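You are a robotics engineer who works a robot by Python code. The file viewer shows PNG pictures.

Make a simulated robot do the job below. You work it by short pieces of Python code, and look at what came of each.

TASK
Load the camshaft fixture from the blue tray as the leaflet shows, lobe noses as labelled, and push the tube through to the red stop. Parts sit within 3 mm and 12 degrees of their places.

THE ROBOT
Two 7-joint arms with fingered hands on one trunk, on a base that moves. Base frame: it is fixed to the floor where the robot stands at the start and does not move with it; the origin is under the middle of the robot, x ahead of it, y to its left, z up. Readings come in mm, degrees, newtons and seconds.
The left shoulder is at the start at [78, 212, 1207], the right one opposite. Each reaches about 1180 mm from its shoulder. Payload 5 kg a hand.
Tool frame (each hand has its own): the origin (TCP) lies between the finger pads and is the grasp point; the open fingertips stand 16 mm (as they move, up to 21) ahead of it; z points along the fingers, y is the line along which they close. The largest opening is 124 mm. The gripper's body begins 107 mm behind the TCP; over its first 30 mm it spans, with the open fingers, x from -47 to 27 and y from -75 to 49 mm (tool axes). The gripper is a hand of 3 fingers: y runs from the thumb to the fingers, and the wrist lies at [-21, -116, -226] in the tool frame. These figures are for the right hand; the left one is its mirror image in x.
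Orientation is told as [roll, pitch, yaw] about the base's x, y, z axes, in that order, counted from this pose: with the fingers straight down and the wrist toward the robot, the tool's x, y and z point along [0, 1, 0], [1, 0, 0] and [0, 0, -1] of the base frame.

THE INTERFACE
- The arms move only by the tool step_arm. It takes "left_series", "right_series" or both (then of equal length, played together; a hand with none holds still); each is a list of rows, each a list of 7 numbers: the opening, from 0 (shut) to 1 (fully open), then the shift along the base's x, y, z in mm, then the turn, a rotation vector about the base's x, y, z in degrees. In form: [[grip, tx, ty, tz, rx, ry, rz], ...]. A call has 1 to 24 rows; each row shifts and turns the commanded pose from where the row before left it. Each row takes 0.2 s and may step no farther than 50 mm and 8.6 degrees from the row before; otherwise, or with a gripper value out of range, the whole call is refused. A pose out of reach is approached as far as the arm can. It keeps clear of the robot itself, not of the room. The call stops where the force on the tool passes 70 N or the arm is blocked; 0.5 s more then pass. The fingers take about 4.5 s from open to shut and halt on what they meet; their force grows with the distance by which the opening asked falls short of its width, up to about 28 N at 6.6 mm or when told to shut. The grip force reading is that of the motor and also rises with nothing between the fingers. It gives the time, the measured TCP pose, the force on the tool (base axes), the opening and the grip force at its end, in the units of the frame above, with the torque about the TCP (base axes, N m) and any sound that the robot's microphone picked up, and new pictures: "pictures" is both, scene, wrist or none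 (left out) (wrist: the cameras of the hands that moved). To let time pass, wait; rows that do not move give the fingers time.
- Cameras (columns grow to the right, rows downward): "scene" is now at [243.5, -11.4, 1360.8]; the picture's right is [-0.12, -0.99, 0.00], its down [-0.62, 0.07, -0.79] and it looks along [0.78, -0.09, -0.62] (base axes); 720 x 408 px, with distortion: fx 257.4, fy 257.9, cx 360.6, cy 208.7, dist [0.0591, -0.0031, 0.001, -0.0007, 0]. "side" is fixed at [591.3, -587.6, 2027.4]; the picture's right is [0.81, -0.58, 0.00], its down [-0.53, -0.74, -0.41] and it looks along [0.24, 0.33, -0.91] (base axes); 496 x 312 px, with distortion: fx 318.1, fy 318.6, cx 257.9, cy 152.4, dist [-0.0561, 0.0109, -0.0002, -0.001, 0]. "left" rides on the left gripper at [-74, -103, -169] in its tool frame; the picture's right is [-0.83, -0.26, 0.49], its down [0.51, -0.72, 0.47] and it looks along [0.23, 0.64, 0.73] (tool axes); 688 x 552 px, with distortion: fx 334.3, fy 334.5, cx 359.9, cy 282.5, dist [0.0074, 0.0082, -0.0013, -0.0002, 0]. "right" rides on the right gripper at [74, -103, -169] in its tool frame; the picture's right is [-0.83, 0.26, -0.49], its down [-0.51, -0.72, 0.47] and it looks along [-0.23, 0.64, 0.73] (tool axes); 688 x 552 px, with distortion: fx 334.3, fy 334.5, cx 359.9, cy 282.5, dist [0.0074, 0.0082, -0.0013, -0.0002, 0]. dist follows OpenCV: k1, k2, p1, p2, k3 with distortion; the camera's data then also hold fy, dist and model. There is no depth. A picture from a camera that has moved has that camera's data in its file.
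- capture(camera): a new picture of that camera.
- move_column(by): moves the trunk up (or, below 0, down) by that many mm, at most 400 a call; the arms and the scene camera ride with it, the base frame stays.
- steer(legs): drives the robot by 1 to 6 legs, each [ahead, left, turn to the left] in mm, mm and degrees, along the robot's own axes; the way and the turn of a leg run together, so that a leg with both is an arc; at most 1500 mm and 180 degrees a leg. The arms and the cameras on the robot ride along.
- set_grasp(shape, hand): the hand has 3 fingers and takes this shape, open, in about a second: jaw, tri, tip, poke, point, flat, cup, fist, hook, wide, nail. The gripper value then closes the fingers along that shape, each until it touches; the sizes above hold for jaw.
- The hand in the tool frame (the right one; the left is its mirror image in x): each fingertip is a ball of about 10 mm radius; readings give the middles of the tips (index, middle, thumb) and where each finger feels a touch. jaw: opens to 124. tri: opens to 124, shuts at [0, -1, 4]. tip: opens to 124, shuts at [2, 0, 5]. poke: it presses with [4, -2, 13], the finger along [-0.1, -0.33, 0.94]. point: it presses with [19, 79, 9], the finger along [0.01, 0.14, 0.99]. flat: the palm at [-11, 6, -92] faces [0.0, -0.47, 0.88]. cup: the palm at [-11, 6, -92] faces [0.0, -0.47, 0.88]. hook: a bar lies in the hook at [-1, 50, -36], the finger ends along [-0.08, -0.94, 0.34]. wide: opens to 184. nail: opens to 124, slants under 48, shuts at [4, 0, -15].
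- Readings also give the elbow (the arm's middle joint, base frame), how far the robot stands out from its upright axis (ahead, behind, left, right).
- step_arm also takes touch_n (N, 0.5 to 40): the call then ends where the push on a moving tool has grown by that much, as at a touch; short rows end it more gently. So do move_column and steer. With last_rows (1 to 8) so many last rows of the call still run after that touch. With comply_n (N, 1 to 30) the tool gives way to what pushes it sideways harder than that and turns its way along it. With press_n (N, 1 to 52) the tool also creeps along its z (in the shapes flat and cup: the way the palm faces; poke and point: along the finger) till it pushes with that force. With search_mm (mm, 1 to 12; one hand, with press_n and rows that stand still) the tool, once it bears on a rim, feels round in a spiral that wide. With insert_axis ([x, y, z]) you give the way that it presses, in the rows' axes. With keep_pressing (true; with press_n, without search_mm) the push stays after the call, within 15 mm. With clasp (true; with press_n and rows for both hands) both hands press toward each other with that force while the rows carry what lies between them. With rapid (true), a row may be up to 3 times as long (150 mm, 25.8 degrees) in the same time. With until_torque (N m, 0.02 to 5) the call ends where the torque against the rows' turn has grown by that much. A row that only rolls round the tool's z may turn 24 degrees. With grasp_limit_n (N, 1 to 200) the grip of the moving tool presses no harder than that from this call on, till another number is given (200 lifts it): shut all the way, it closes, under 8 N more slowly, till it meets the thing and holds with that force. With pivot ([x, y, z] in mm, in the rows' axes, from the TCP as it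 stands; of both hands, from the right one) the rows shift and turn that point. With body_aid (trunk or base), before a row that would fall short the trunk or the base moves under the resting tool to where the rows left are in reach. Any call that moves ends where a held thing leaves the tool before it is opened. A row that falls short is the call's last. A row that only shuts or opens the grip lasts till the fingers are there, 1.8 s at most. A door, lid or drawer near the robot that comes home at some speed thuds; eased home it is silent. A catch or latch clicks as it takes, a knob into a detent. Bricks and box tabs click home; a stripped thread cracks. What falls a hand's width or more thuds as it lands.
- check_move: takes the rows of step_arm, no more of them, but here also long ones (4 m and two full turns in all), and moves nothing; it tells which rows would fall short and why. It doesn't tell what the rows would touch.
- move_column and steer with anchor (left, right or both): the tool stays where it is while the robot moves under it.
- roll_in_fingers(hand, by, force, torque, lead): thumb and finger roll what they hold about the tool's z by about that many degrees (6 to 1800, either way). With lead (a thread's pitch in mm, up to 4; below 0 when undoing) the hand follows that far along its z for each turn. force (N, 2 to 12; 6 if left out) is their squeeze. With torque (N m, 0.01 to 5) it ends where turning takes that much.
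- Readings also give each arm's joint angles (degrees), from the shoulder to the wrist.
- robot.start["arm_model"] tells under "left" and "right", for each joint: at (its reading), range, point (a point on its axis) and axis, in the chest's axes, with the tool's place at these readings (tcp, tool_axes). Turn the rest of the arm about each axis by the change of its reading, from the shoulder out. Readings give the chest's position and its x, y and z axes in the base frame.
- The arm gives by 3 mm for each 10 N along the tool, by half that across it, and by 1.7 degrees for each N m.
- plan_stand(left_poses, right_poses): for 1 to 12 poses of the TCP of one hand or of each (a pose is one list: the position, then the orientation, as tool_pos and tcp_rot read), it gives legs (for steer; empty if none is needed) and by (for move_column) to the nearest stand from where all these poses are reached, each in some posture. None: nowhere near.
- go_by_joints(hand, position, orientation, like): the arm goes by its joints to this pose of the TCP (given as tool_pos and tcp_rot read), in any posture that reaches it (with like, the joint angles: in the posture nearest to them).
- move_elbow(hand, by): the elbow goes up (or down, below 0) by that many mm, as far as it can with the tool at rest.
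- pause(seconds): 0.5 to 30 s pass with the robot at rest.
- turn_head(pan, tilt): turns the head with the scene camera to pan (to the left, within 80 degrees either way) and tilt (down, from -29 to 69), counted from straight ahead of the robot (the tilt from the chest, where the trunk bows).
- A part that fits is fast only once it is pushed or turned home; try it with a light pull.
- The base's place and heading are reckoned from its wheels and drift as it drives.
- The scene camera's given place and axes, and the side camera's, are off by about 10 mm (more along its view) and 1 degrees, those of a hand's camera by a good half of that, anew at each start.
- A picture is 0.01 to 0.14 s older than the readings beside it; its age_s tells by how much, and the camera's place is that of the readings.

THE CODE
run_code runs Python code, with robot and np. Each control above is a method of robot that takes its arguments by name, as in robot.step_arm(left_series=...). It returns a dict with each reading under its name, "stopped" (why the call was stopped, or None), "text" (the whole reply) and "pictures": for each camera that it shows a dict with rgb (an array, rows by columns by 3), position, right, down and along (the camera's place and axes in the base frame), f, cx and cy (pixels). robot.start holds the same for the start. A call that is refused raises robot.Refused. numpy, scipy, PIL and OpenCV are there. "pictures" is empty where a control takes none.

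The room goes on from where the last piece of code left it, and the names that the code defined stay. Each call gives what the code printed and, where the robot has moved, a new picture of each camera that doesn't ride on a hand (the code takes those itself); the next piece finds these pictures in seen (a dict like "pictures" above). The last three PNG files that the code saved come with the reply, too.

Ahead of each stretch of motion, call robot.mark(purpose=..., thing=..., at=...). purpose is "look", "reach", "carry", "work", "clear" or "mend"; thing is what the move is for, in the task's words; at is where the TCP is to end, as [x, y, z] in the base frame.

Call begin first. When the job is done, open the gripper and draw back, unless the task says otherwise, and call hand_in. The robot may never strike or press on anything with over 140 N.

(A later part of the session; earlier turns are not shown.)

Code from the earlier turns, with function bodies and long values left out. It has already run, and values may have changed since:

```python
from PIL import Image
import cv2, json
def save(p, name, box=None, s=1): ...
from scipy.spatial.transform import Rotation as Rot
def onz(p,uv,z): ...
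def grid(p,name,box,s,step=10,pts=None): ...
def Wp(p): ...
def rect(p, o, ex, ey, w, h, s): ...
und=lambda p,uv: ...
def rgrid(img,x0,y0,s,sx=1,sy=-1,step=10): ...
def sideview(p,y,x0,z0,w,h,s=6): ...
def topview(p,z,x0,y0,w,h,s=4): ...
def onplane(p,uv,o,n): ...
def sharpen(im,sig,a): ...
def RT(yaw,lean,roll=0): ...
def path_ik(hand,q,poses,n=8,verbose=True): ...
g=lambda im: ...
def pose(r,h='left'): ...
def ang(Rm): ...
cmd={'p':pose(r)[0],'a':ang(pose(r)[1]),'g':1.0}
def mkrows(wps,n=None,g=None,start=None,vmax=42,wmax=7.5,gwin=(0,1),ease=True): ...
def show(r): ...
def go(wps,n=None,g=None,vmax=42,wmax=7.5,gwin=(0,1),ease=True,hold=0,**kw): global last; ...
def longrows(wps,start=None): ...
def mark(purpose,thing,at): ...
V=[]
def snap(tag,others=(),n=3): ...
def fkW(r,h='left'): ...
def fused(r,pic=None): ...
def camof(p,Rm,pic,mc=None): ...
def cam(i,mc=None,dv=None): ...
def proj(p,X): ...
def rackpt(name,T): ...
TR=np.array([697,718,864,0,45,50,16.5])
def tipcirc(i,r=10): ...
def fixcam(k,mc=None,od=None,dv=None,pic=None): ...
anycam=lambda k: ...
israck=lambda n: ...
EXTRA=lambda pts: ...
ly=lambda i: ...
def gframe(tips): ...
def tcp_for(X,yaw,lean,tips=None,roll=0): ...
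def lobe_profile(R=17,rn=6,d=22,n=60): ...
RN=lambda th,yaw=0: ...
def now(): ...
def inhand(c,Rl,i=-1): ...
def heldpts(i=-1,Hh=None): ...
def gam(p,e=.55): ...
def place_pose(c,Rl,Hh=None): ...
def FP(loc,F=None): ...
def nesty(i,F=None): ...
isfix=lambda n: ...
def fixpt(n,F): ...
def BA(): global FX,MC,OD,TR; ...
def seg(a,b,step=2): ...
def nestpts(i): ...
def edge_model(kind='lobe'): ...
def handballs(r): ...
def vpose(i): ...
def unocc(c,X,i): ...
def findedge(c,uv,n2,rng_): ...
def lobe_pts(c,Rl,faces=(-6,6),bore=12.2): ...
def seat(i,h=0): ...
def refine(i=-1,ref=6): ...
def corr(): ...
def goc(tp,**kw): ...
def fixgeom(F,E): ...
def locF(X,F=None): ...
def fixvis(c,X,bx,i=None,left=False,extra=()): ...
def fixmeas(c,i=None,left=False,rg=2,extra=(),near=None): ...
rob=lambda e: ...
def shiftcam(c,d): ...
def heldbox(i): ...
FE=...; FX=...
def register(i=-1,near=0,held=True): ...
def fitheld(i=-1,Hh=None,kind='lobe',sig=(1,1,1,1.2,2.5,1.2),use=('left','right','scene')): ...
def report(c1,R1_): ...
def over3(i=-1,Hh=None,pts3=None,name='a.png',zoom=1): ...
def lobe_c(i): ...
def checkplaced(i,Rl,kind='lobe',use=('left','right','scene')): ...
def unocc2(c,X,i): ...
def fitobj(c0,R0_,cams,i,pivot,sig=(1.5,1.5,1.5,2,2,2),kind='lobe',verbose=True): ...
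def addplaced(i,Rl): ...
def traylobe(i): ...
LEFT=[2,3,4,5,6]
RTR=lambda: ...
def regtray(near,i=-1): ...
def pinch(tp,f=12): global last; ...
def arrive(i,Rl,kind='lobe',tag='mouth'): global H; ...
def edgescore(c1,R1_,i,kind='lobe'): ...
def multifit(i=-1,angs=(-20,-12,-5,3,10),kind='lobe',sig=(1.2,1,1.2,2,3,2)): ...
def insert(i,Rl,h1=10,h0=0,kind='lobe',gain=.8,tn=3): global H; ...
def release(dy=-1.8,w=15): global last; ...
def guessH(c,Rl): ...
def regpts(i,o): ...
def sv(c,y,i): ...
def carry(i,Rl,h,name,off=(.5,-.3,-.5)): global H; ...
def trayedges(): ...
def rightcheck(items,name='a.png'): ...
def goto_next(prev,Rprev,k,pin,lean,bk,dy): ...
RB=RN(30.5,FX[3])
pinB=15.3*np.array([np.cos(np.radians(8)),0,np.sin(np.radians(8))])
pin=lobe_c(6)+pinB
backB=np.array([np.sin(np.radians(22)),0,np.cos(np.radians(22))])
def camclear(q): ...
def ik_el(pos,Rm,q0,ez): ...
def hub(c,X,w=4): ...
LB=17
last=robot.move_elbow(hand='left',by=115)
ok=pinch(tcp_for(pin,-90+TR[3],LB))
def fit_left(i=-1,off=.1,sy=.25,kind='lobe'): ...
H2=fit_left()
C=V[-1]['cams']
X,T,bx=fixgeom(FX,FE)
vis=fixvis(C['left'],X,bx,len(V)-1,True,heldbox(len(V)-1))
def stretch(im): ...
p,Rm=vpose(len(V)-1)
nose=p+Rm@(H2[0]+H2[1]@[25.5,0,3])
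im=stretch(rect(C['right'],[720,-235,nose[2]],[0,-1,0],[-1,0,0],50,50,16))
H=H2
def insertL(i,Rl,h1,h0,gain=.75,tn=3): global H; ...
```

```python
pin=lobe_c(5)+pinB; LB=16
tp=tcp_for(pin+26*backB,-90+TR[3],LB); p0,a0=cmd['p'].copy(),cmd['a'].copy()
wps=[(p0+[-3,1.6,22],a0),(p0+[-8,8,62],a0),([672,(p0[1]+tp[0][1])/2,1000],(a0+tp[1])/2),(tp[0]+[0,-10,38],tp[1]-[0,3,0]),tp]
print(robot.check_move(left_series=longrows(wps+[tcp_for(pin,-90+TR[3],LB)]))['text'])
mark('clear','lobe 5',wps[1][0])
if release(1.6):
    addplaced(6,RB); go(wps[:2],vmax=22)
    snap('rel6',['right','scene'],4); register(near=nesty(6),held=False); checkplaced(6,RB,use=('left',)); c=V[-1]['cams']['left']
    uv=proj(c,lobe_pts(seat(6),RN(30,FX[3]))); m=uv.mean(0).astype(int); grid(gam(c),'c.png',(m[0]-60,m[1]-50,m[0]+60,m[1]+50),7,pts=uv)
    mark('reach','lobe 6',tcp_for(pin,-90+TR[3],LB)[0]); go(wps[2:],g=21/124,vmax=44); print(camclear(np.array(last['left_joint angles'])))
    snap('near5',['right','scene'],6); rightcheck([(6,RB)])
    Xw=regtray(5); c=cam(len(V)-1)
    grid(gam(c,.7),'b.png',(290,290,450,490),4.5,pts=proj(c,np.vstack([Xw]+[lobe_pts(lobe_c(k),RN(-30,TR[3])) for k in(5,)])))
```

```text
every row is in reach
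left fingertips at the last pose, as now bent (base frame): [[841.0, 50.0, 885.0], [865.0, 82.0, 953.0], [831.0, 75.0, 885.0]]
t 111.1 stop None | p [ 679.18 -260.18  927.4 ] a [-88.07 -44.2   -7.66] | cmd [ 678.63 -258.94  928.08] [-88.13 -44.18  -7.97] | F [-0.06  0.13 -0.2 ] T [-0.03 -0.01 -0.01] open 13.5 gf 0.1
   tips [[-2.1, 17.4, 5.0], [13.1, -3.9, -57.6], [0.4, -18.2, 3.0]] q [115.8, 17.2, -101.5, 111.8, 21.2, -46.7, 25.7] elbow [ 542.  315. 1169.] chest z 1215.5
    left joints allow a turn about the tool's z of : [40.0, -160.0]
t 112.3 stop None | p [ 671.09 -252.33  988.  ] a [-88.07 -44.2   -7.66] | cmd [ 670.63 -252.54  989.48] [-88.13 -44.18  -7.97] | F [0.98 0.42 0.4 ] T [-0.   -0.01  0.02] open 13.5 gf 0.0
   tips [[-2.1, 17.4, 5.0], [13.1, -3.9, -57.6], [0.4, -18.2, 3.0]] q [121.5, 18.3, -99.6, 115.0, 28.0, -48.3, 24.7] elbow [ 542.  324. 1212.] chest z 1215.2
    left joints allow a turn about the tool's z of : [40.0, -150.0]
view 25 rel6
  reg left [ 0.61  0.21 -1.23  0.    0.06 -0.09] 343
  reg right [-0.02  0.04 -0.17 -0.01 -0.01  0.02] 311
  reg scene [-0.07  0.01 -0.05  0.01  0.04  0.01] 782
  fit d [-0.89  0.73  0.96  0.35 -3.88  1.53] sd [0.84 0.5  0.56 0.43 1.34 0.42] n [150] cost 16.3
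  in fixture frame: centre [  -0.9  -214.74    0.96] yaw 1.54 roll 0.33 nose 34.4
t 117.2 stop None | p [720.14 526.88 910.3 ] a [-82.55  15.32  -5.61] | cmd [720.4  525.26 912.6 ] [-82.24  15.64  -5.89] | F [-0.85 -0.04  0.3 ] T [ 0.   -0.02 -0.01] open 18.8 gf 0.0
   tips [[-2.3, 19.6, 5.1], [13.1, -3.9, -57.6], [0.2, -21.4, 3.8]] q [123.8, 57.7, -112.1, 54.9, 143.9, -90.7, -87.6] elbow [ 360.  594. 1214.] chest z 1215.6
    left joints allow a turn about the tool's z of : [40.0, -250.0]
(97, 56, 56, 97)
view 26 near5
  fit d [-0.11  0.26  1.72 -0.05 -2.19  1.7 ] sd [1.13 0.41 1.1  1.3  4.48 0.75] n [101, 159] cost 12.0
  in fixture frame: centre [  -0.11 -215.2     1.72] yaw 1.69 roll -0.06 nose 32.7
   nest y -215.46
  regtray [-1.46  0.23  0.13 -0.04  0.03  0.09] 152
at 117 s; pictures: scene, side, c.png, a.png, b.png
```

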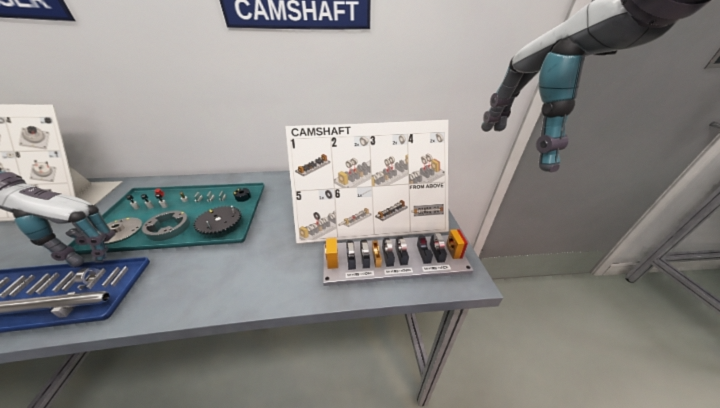

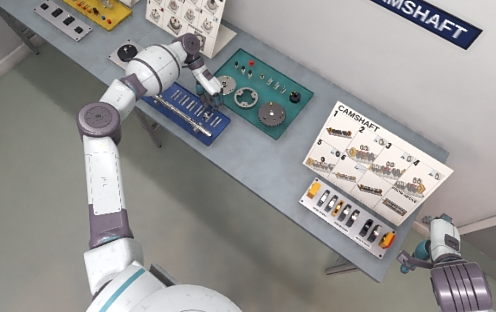

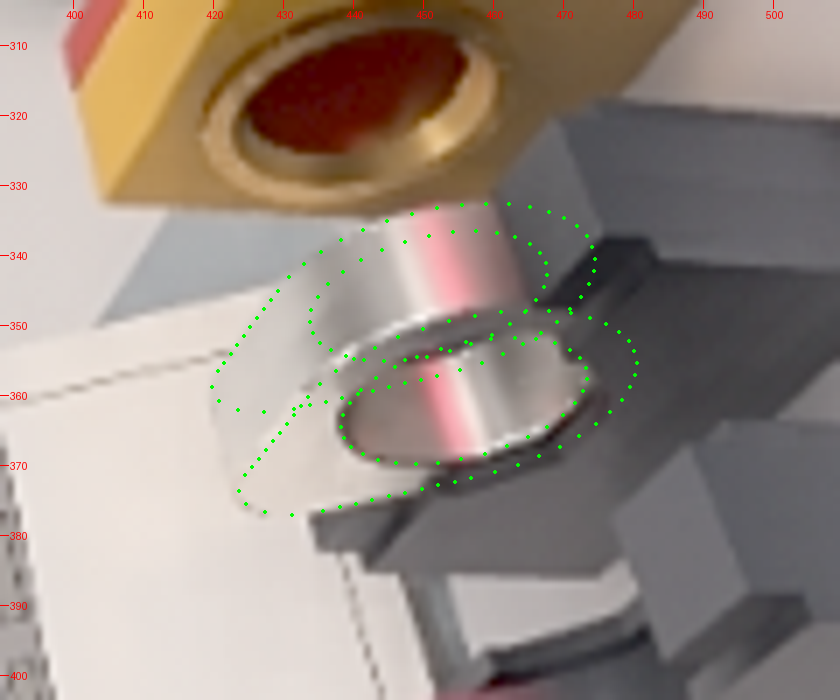

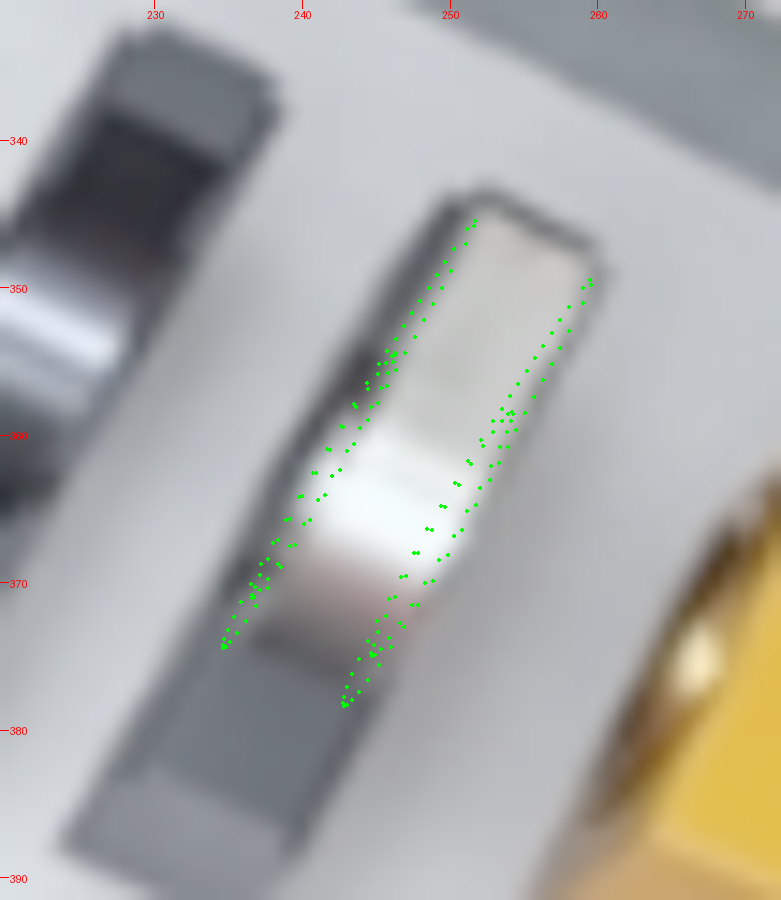

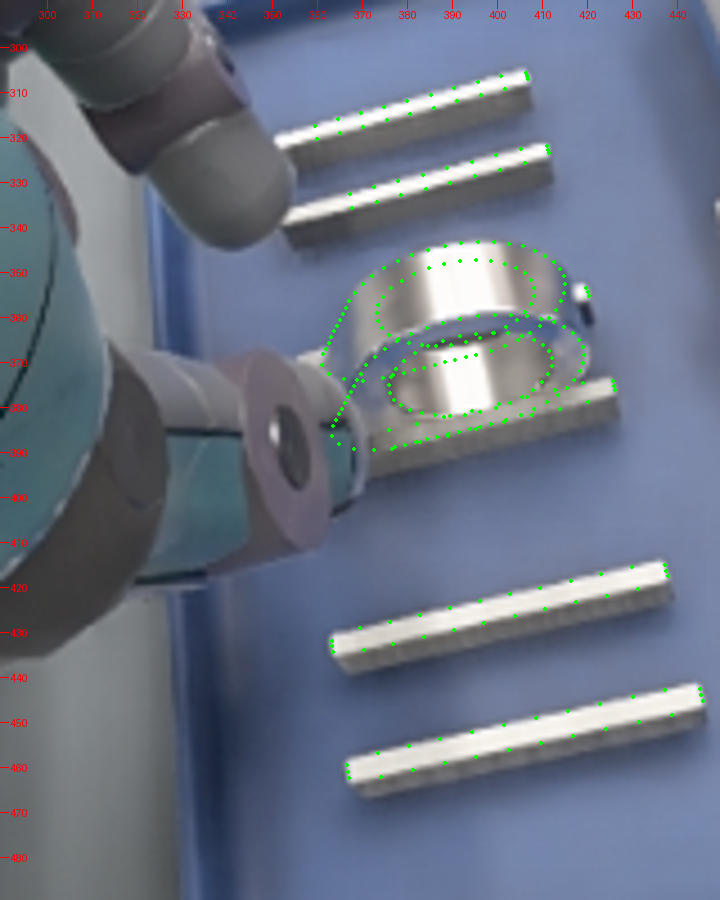

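```python
ok=pinch(tcp_for(pin,-90+TR[3],LB))
if ok:
    H=guessH(lobe_c(5),RN(-30,TR[3])); LEFT.remove(5)
    tt=np.array([(np.array(t)-H[0])@H[1] for t in last['left_touch'] if t]); print(tt)
    if np.all(np.abs(np.hypot(tt[:,0],tt[:,2])-15.2)<2.8) and abs(tt[0,1]-tt[1,1])>10 and carry(5,RB,20,'lobe 6',(-.8,-.8,1)):
        snap('mouth5',['scene','right'],8); register(near=nesty(5)); H=fit_left(); H=fit_left(); print(nesty(5))
        C=V[-1]['cams']; X,T,bx=fixgeom(FX,FE); vis=fixvis(C['left'],X,bx,len(V)-1,True,heldbox(len(V)-1))
        grid(gam(C['left']),'a.png',(330,230,510,430),5.5,pts=proj(C['left'],np.vstack([FP(X[vis]),heldpts()])))
        p,Rm=vpose(len(V)-1); nose=p+Rm@(H[0]+H[1]@[25.5,0,3]); print(nose,seat(5))
        im=stretch(rect(C['right'],[720,-200,nose[2]],[0,-1,0],[-1,0,0],50,50,16))
        for x,y,z in [onz(C['right'],uv,nose[2]) for uv in proj(C['right'],heldpts())]: cv2.circle(im,(int((-200-y)*16),int((720-x)*16)),1,(0,255,0),-1)
        save(rgrid(im,-200,720,16,-1,-1,5),'b.png')
```

```text
t 118.7 stop None | p [712.57 525.21 887.6 ] a [-82.42  15.85  -5.41] | cmd [710.95 524.02 888.84] [-81.99  15.96  -6.09] | F [ 0.63  0.32 -0.7 ] T [-0.01  0.03  0.02] open 18.8 gf 0.0
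   tips [[-2.3, 19.6, 5.1], [13.1, -3.9, -57.6], [0.2, -21.4, 3.8]] q [121.8, 58.4, -111.5, 56.1, 143.3, -89.3, -88.1] elbow [ 355.  596. 1202.] chest z 1215.6
    left joints allow a turn about the tool's z of : [40.0, -250.0]
t 120.0 stop None | p [712.54 525.12 887.8 ] a [-82.42  15.85  -5.41] | cmd [710.95 524.02 888.84] [-81.99  15.96  -6.09] | F [ 0.64 -0.31 -0.8 ] T [ 0.02  0.   -0.02] open 7.7 gf 12.1
   tips [[-2.7, 11.6, 5.2], [12.0, -5.1, -63.3], [-0.5, -14.4, 3.0]] q [121.8, 58.4, -111.5, 56.2, 143.3, -89.3, -88.1] elbow [ 355.  596. 1202.] chest z 1215.6
    left_mean force : [-0.13, -0.08, 0.26]
    left_touch : [[-2.0, 4.6, 3.4], None, [-1.2, -7.2, 4.4]]
    right_mean force : [0.19, -0.04, -0.03]
    left joints allow a turn about the tool's z of : [40.0, -250.0]
[[12.05 -4.93 12.28]
 [12.08  6.75 10.13]]
every row is in reach (array([ 677.6 , -225.42,  946.57]), array([-89.63, -44.4 ,  -7.93]))
t 125.3 stop None | p [ 678.21 -226.89  946.  ] a [-89.44 -44.55  -7.51] | cmd [ 677.6  -225.42  946.57] [-89.63 -44.4   -7.93] | F [-0.19  0.38 -0.4 ] T [-0.01  0.   -0.01] open 6.8 gf 11.8
   tips [[-2.7, 11.6, 5.2], [11.5, -2.8, -70.4], [-0.5, -14.4, 3.0]] q [118.8, 21.1, -102.3, 115.4, 23.7, -45.6, 24.1] elbow [ 538.  347. 1191.] chest z 1215.8
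    left_touch : [[-1.7, 5.1, 5.5], None, [-1.4, -7.3, 4.0]]
    left joints allow a turn about the tool's z of : [40.0, -160.0]
view 27 mouth5
  reg left [ 1.01  0.23 -1.11 -0.06  0.03 -0.2 ] 356
  reg right [-0.06  0.02 -0.05 -0.   -0.02  0.02] 464
  reg scene [ 0.    0.05 -0.17  0.02  0.04  0.02] 540
  fit d [-1.55  0.22  0.19  0.56 -0.06 -0.91] sd [0.39 0.22 0.16 0.34 1.17 0.32] n [157] cost 22.5
  in fixture frame: centre [  -1.38 -181.28   19.64] yaw -1.02 roll 0.84 nose 30.6
  pinch in part [13.36 -0.18 10.05] normal [0.127, -0.988, -0.089]
  fit d [-0.17  0.25  0.06 -0.03 -0.23 -0.04] sd [0.38 0.22 0.16 0.34 1.12 0.31] n [160] cost 21.0
  in fixture frame: centre [  -1.49 -181.22   19.68] yaw -1.06 roll 0.81 nose 30.8
  pinch in part [13.47 -0.25  9.91] normal [0.127, -0.988, -0.088]
-181.57958810801807
[ 694.12 -225.14  941.07] [ 675.26 -224.76  905.75]
at 125 s; pictures: scene, side, a.png, b.png
```

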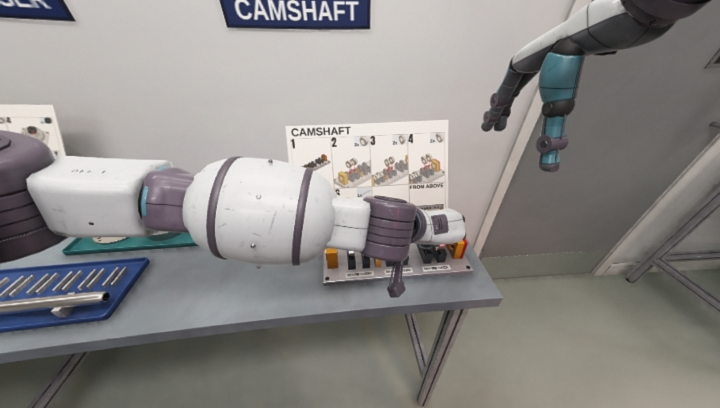

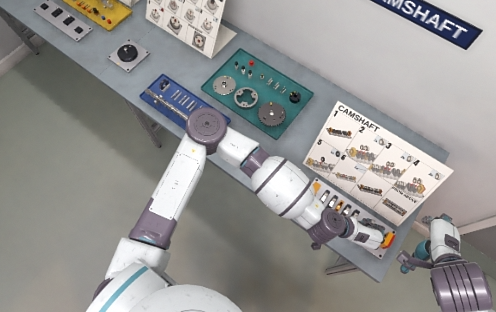

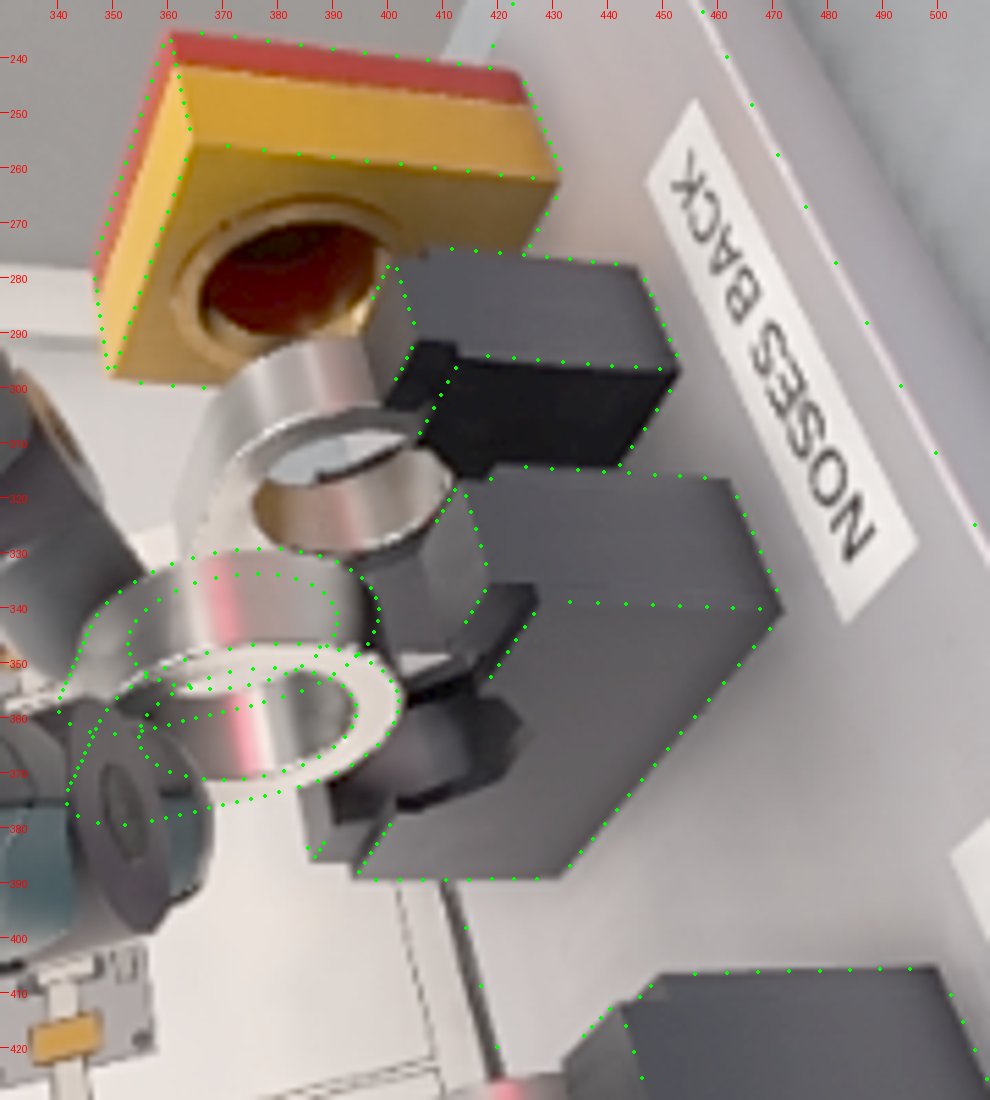

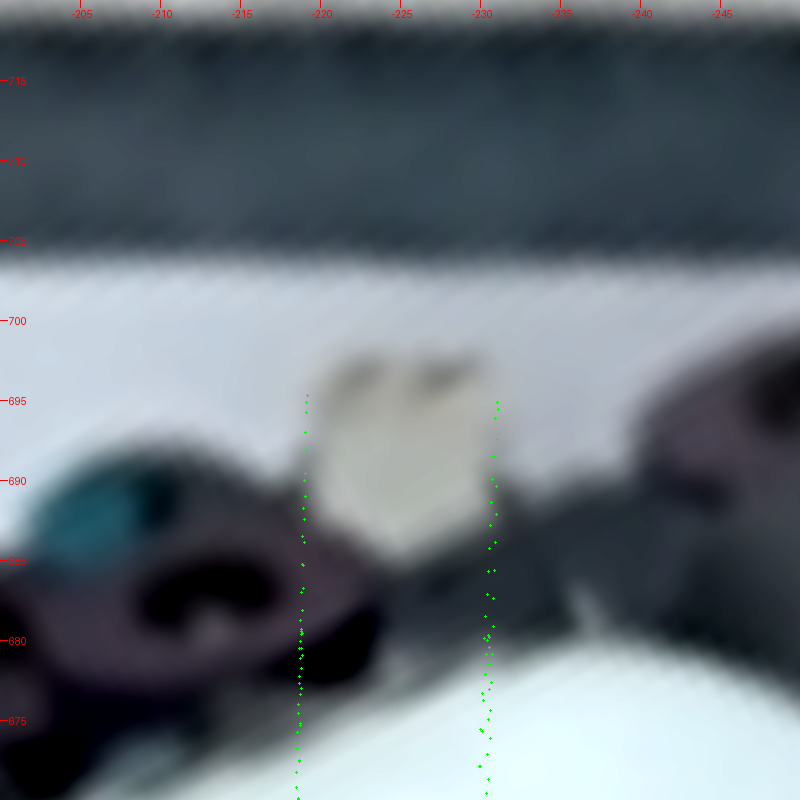

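```python
insertL(5,RB,12,1.5)
L0=fixcam('L0')
save(np.hstack([topview(L0,915,730,800,60,70,7),sideview(cam(2),764.5,660,925,80,70,7),topview(L0,880,730,800,60,70,7)]),'b.png')
grid(V[2]['left'],'c.png',(340,265,440,340),10)
```

```text
t 127.7 stop None | p [ 679.76 -224.66  928.2 ] a [-88.89 -44.51  -7.72] | cmd [ 679.2  -225.53  928.39] [-88.48 -44.25  -7.74] | F [ 0.32 -0.63 -0.5 ] T [-0.03  0.02 -0.02] open 6.8 gf 11.8
   tips [[-2.7, 11.6, 5.2], [11.5, -2.8, -70.4], [-1.2, -14.9, 2.6]] q [116.5, 21.3, -102.1, 114.7, 21.2, -45.5, 24.5] elbow [ 533.  347. 1171.] chest z 1215.8
    left_mean force : [-0.6, -0.29, -0.53]
    left_touch : [[-1.6, 4.9, 4.5], None, [-1.9, -6.9, 4.1]]
    right_mean force : [-0.26, -0.21, -0.15]
    left joints allow a turn about the tool's z of : [40.0, -170.0]
view 28 in5
  reg left [ 0.29  0.19 -1.38 -0.01  0.06 -0.2 ] 317
  reg right [-0.11 -0.   -0.1  -0.01 -0.01  0.01] 493
  reg scene [-0.    0.02 -0.1   0.02  0.03 -0.  ] 414
  fit d [-0.44  0.17  0.3   0.13  1.23  0.24] sd [0.56 0.23 0.15 0.56 1.15 0.5 ] n [104] cost 21.7
  in fixture frame: centre [  -0.03 -180.02    3.06] yaw -0.38 roll 0.39 nose 29.6
  pinch in part [13.3  -0.17  9.52] normal [0.126, -0.988, -0.092]
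  nest y -181.58
at 128 s; pictures: scene, side, a.png, b.png, c.png
```

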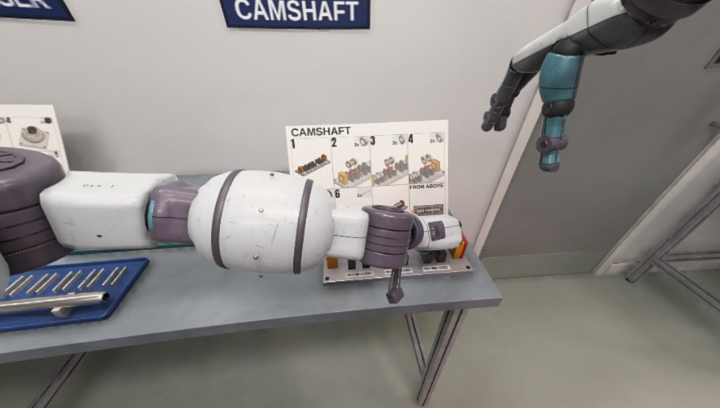

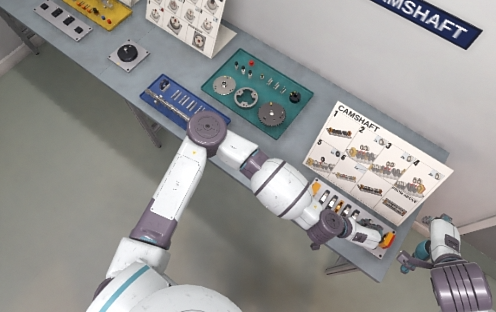

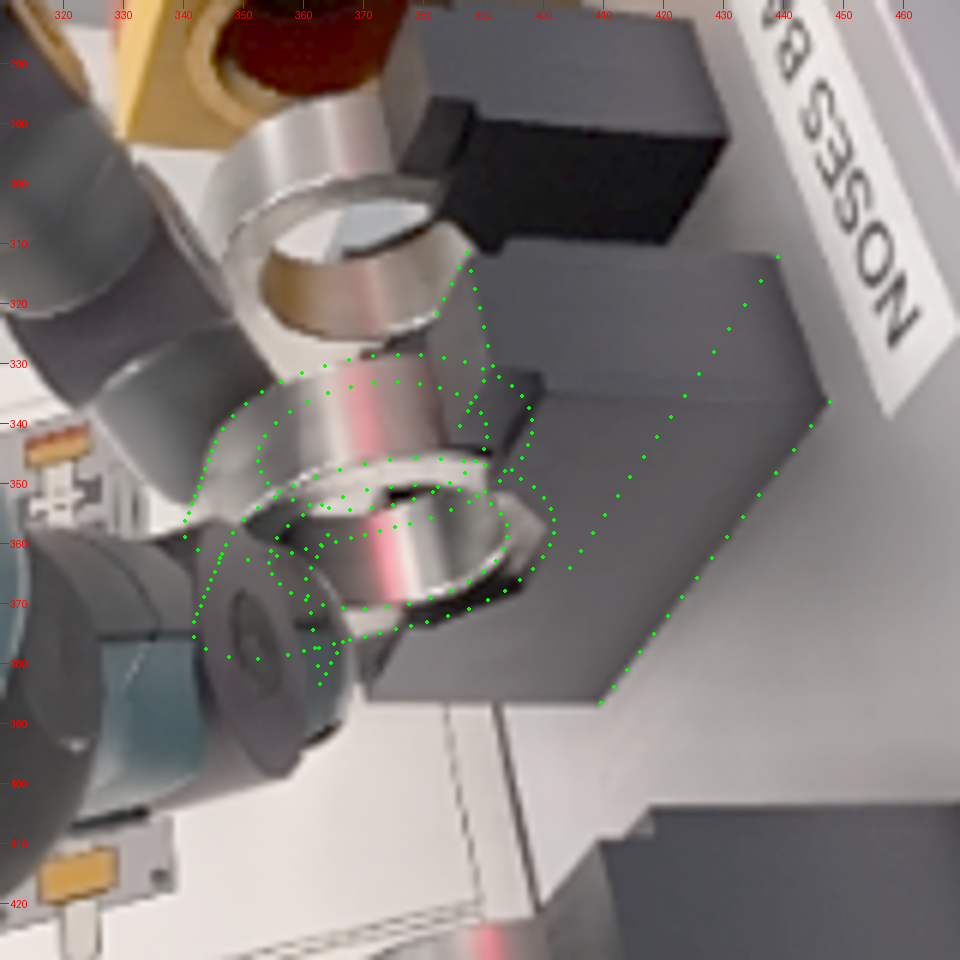

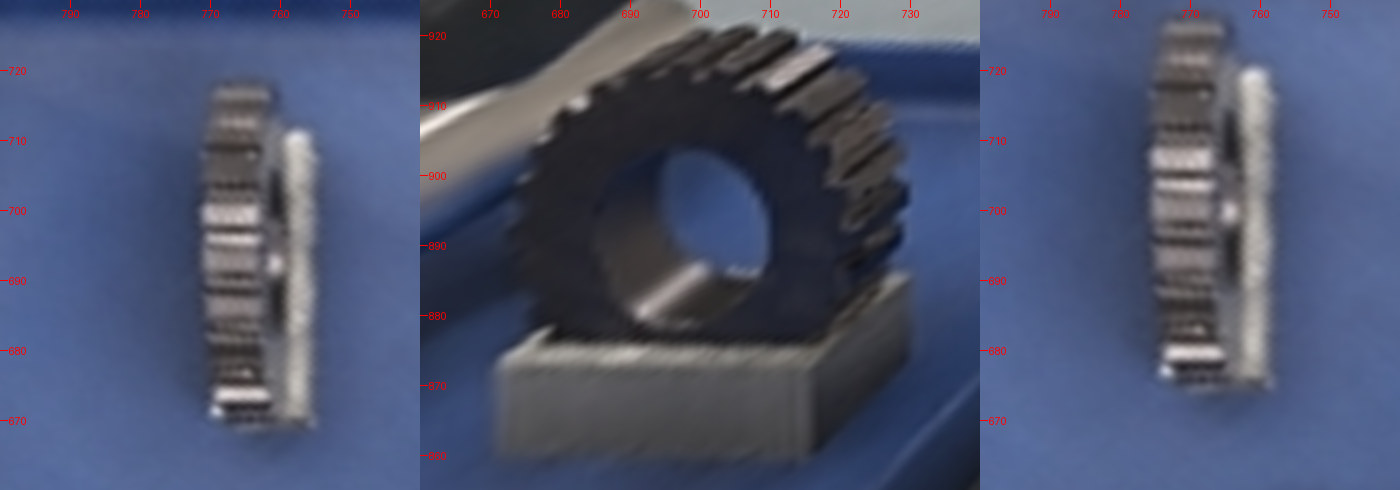

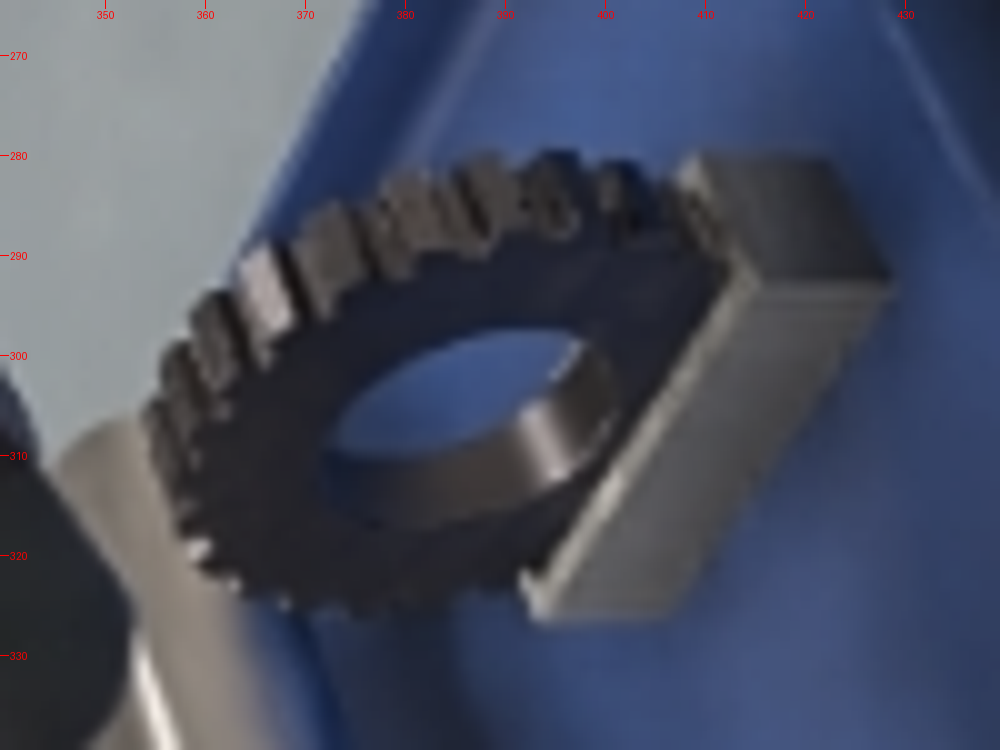

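```python
GC=np.array([697.3,768.3,891.]); GR=24.4
TIP50=[[-1.8,31,5.0],[.6,-33,3.0]]
ping=GC+[0,0,1.5]; tp=tcp_for(ping+[0,0,40],TR[3],0,TIP50); print(tp); p0,a0=cmd['p'].copy(),cmd['a'].copy()
wps=[(p0+[-3,1.6,22],a0),(p0+[-8,8,62],a0),([672,(p0[1]+tp[0][1])/2,1010],(a0+tp[1])/2),(tp[0]+[0,-12,40],tp[1]),tp]
t=robot.check_move(left_series=longrows(wps+[tcp_for(ping,TR[3],0,TIP50),(tp[0]+[0,0,40],tp[1]),(seat('g',90),tp[1]),(seat('g',8),tp[1])]))['text']; print(t)
mark('clear','lobe 6',wps[1][0])
if t.startswith('every') and release(1.4):
    addplaced(5,RB); go(wps[:2],vmax=22)
    snap('rel5',['right','scene'],4); register(near=nesty(5),held=False); checkplaced(5,RB,use=('left',)); checkplaced(6,RB,use=('left',)); c=V[-1]['cams']['left']
    uv=proj(c,np.vstack([lobe_pts(seat(k),RN(30,FX[3])) for k in(5,6)])); m=uv.mean(0).astype(int); grid(gam(c),'c.png',(m[0]-60,m[1]-60,m[0]+60,m[1]+60),7,pts=uv)
    mark('reach','gear',tp[0]-[0,0,40]); go(wps[2:],g=.5,vmax=46)
    snap('nearg',['right','scene'],6); rightcheck([(5,RB),(6,RB)])
    Xw=regtray(1); c=cam(len(V)-1)
    def gear_pts(c_,Rl): return edge_model('gear')[0][::2]@Rl.T+c_
    grid(gam(c,.7),'b.png',(290,260,520,480),4.5,pts=proj(c,np.vstack([Xw,gear_pts(GC,RN(0,TR[3]))])))
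```

```text
(array([698.16, 768.93, 936.53]), array([ 1.73, -1.79,  0.02]))
every row is in reach
left fingertips at the last pose, as now bent (base frame): [[1012.0, -548.0, 909.0], [991.0, -539.0, 984.0], [985.0, -555.0, 910.0]]
t 129.8 stop None | p [ 679.19 -224.47  927.8 ] a [-88.89 -44.51  -7.72] | cmd [ 679.2  -224.13  928.99] [-88.48 -44.25  -7.74] | F [ 0.51 -0.69  0.6 ] T [ 0.   -0.02 -0.01] open 14.4 gf 0.1
   tips [[-2.2, 16.9, 5.1], [12.5, -4.8, -56.9], [0.6, -17.6, 3.3]] q [116.5, 21.4, -102.2, 114.8, 21.3, -45.4, 24.5] elbow [ 535.  349. 1174.] chest z 1215.8
    left joints allow a turn about the tool's z of : [40.0, -170.0]
t 131.0 stop None | p [ 670.84 -218.11  991.2 ] a [-88.89 -44.51  -7.52] | cmd [ 671.2  -217.53  990.39] [-88.48 -44.25  -7.74] | F [ 0.02  0.73 -0.4 ] T [-0.01 -0.01 -0.02] open 14.3 gf 0.0
   tips [[-2.2, 16.9, 5.1], [12.9, -3.9, -56.7], [0.6, -17.6, 3.3]] q [122.5, 22.5, -100.4, 118.0, 28.4, -46.9, 23.5] elbow [ 528.  353. 1222.] chest z 1215.2
    left joints allow a turn about the tool's z of : [40.0, -160.0]
view 29 rel5
  reg left [ 0.54  0.54 -1.77 -0.09  0.03 -0.14] 400
  reg right [-0.1  -0.02 -0.03  0.01  0.    0.  ] 324
  reg scene [-0.05  0.07 -0.24  0.03  0.07  0.03] 769
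  fit d [-0.72  0.46  0.64  1.58 -1.48  1.61] sd [0.85 0.52 0.57 0.52 1.57 0.44] n [136] cost 18.0
  in fixture frame: centre [  -0.73 -181.12    0.64] yaw 1.63 roll 1.57 nose 32.0
  fit d [-1.14  1.1   0.93  0.76 -1.85  1.7 ] sd [0.8  0.63 0.54 0.57 1.2  0.56] n [150] cost 17.6
  in fixture frame: centre [  -1.15 -214.37    0.93] yaw 1.71 roll 0.75 nose 32.4
t 137.5 stop None | p [698.07 768.6  938.  ] a [ 1.4  -1.6   0.14] | cmd [698.16 768.93 936.53] [ 1.73 -1.79  0.02] | F [-0.41  0.34 -0.1 ] T [-0.01 -0.02 -0.01] open 61.4 gf 0.0
   tips [[-0.3, 39.5, 5.2], [12.9, -3.9, -56.7], [-0.1, -41.1, 2.3]] q [124.0, 85.7, -101.0, 76.6, 98.6, -45.6, -10.9] elbow [ 148.  681. 1205.] chest z 1219.3
    left joints allow a turn about the tool's z of : [80.0, -180.0]
view 30 nearg
  fit d [-1.4  -0.01  0.26  0.21  1.15  1.01] sd [1.2  0.4  1.08 1.38 4.71 0.61] n [101, 147] cost 9.1
  in fixture frame: centre [  -1.4  -181.6     0.26] yaw 1.01 roll 0.21 nose 29.3
   nest y -181.58
  fit d [-0.33  0.36  0.36  0.11 -2.89  1.95] sd [1.14 0.42 1.1  1.36 4.5  0.74] n [100, 153] cost 12.9
  in fixture frame: centre [  -0.33 -215.1     0.36] yaw 1.96 roll 0.08 nose 33.4
   nest y -215.46
  regtray [-0.14 -0.89 -0.19 -0.04  0.03  0.02] 190
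at 137 s; pictures: scene, side, c.png, a.png, b.png
```

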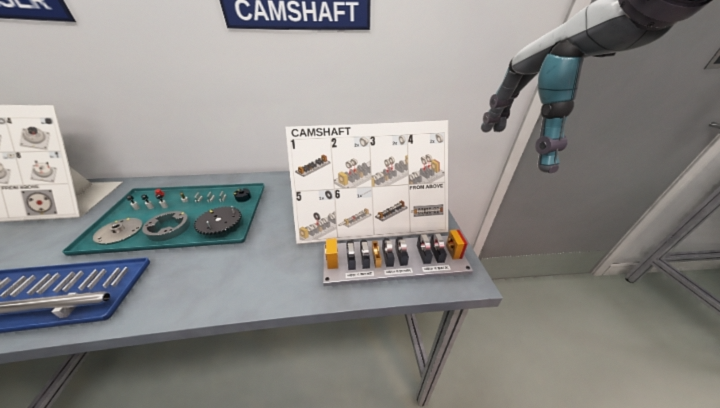

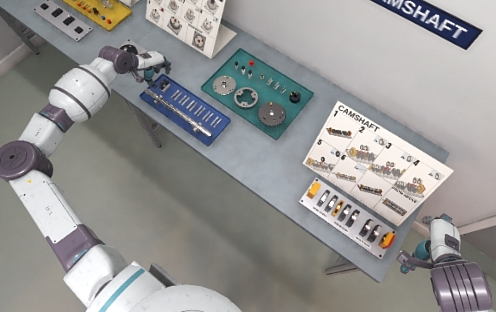

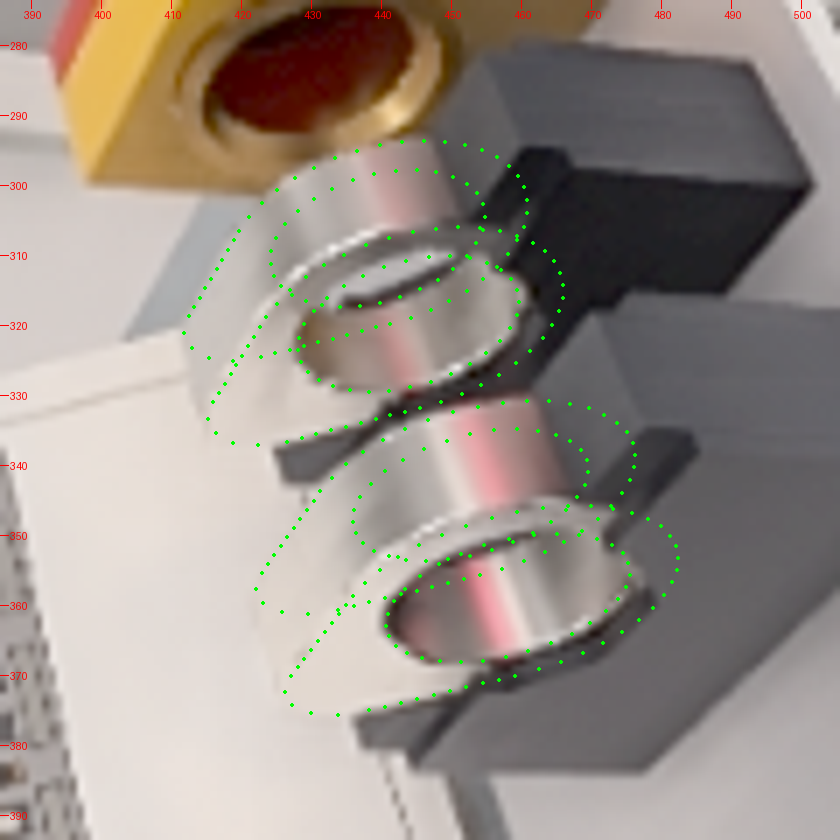

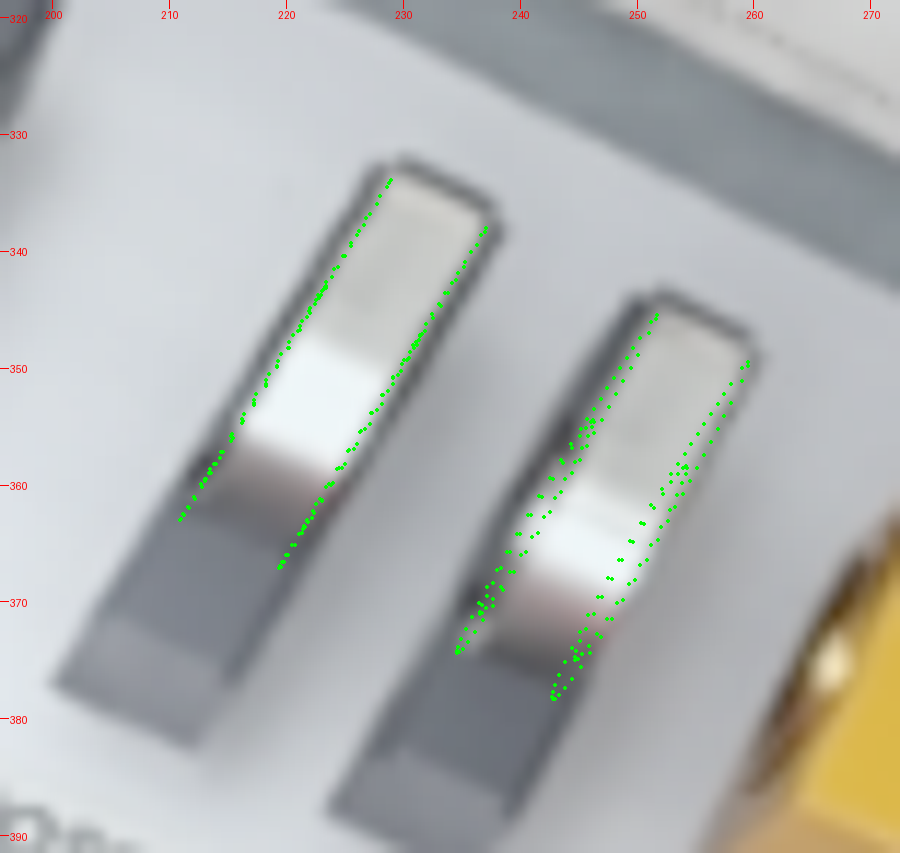

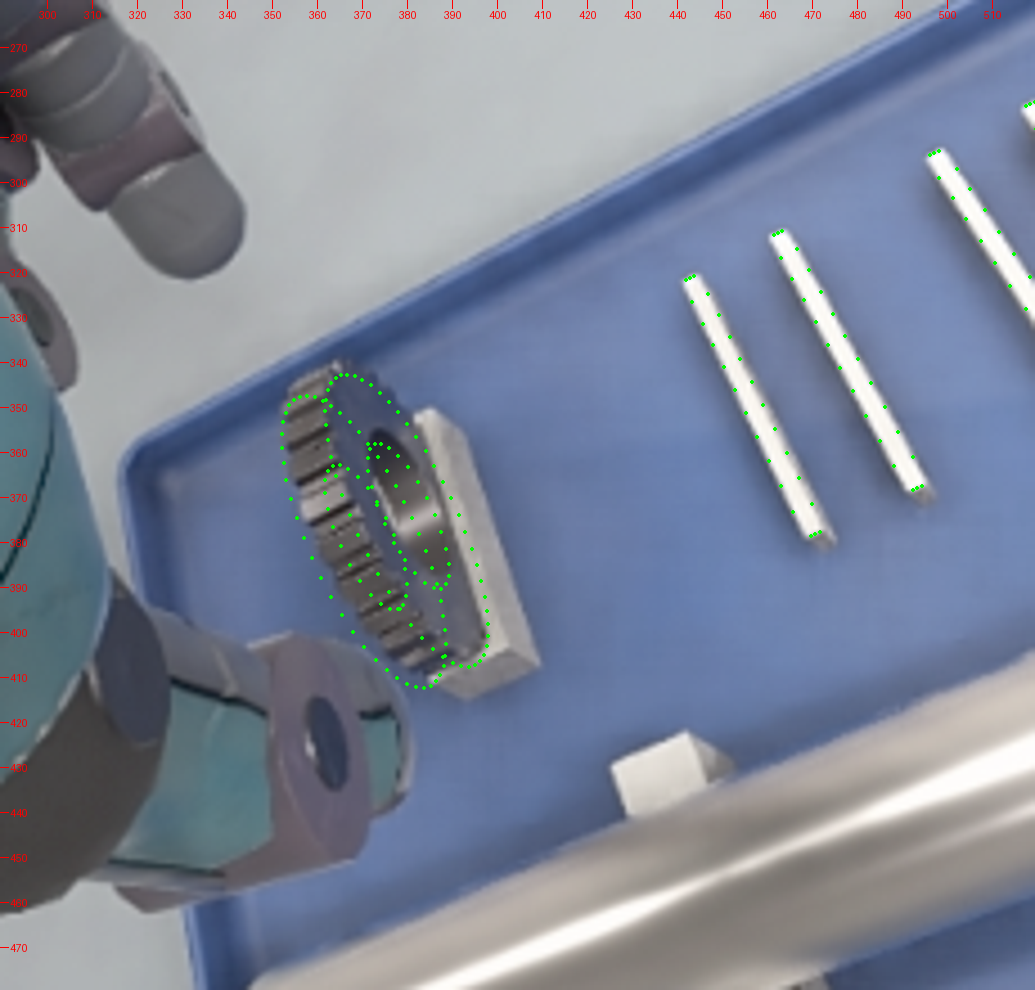

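```python
ig=len(V)-1
c1,R1_=fitobj(GC+[1.8,-1.5,.5],RN(0,TR[3]),[(cam(ig),3,.1),(cam(2),3,.3),(fixcam('L0'),1.5,.4)],ig,GC,(2,2,1.5,2,.1,1.5),'gear'); print(c1,R1_[:,1].round(3).tolist())
ims=[]
for c in (cam(ig),cam(2),fixcam('L0')):
    uv=proj(c,gear_pts(c1,R1_)); m=uv.mean(0).astype(int); grid(gam(c,.6),'/tmp/t.bmp',(m[0]-45,m[1]-45,m[0]+45,m[1]+45),5,pts=uv); ims.append(np.array(Image.open('/tmp/t.bmp')))
ims2=[sideview(gam(c),c1[1]-4,665,925,75,75,6) for c in (cam(ig),cam(2),cam(1))]
save(np.vstack([np.hstack(ims),np.hstack(ims2)]),'a.png'); save(V[6]['left'],'b.png',(40,450,150,530),8); save(V[-1]['left'],'c.png',s=1.5)
```

```text
fit d [-0.26  0.19  0.53 -0.24 -0.    0.11] sd [0.17 0.12 0.25 0.21 0.1  0.21] n [172, 148, 80] cost 56.7
[698.84 767.   892.04] [0.005, 1.0, -0.004]
at 137 s; pictures: a.png, b.png, c.png
```

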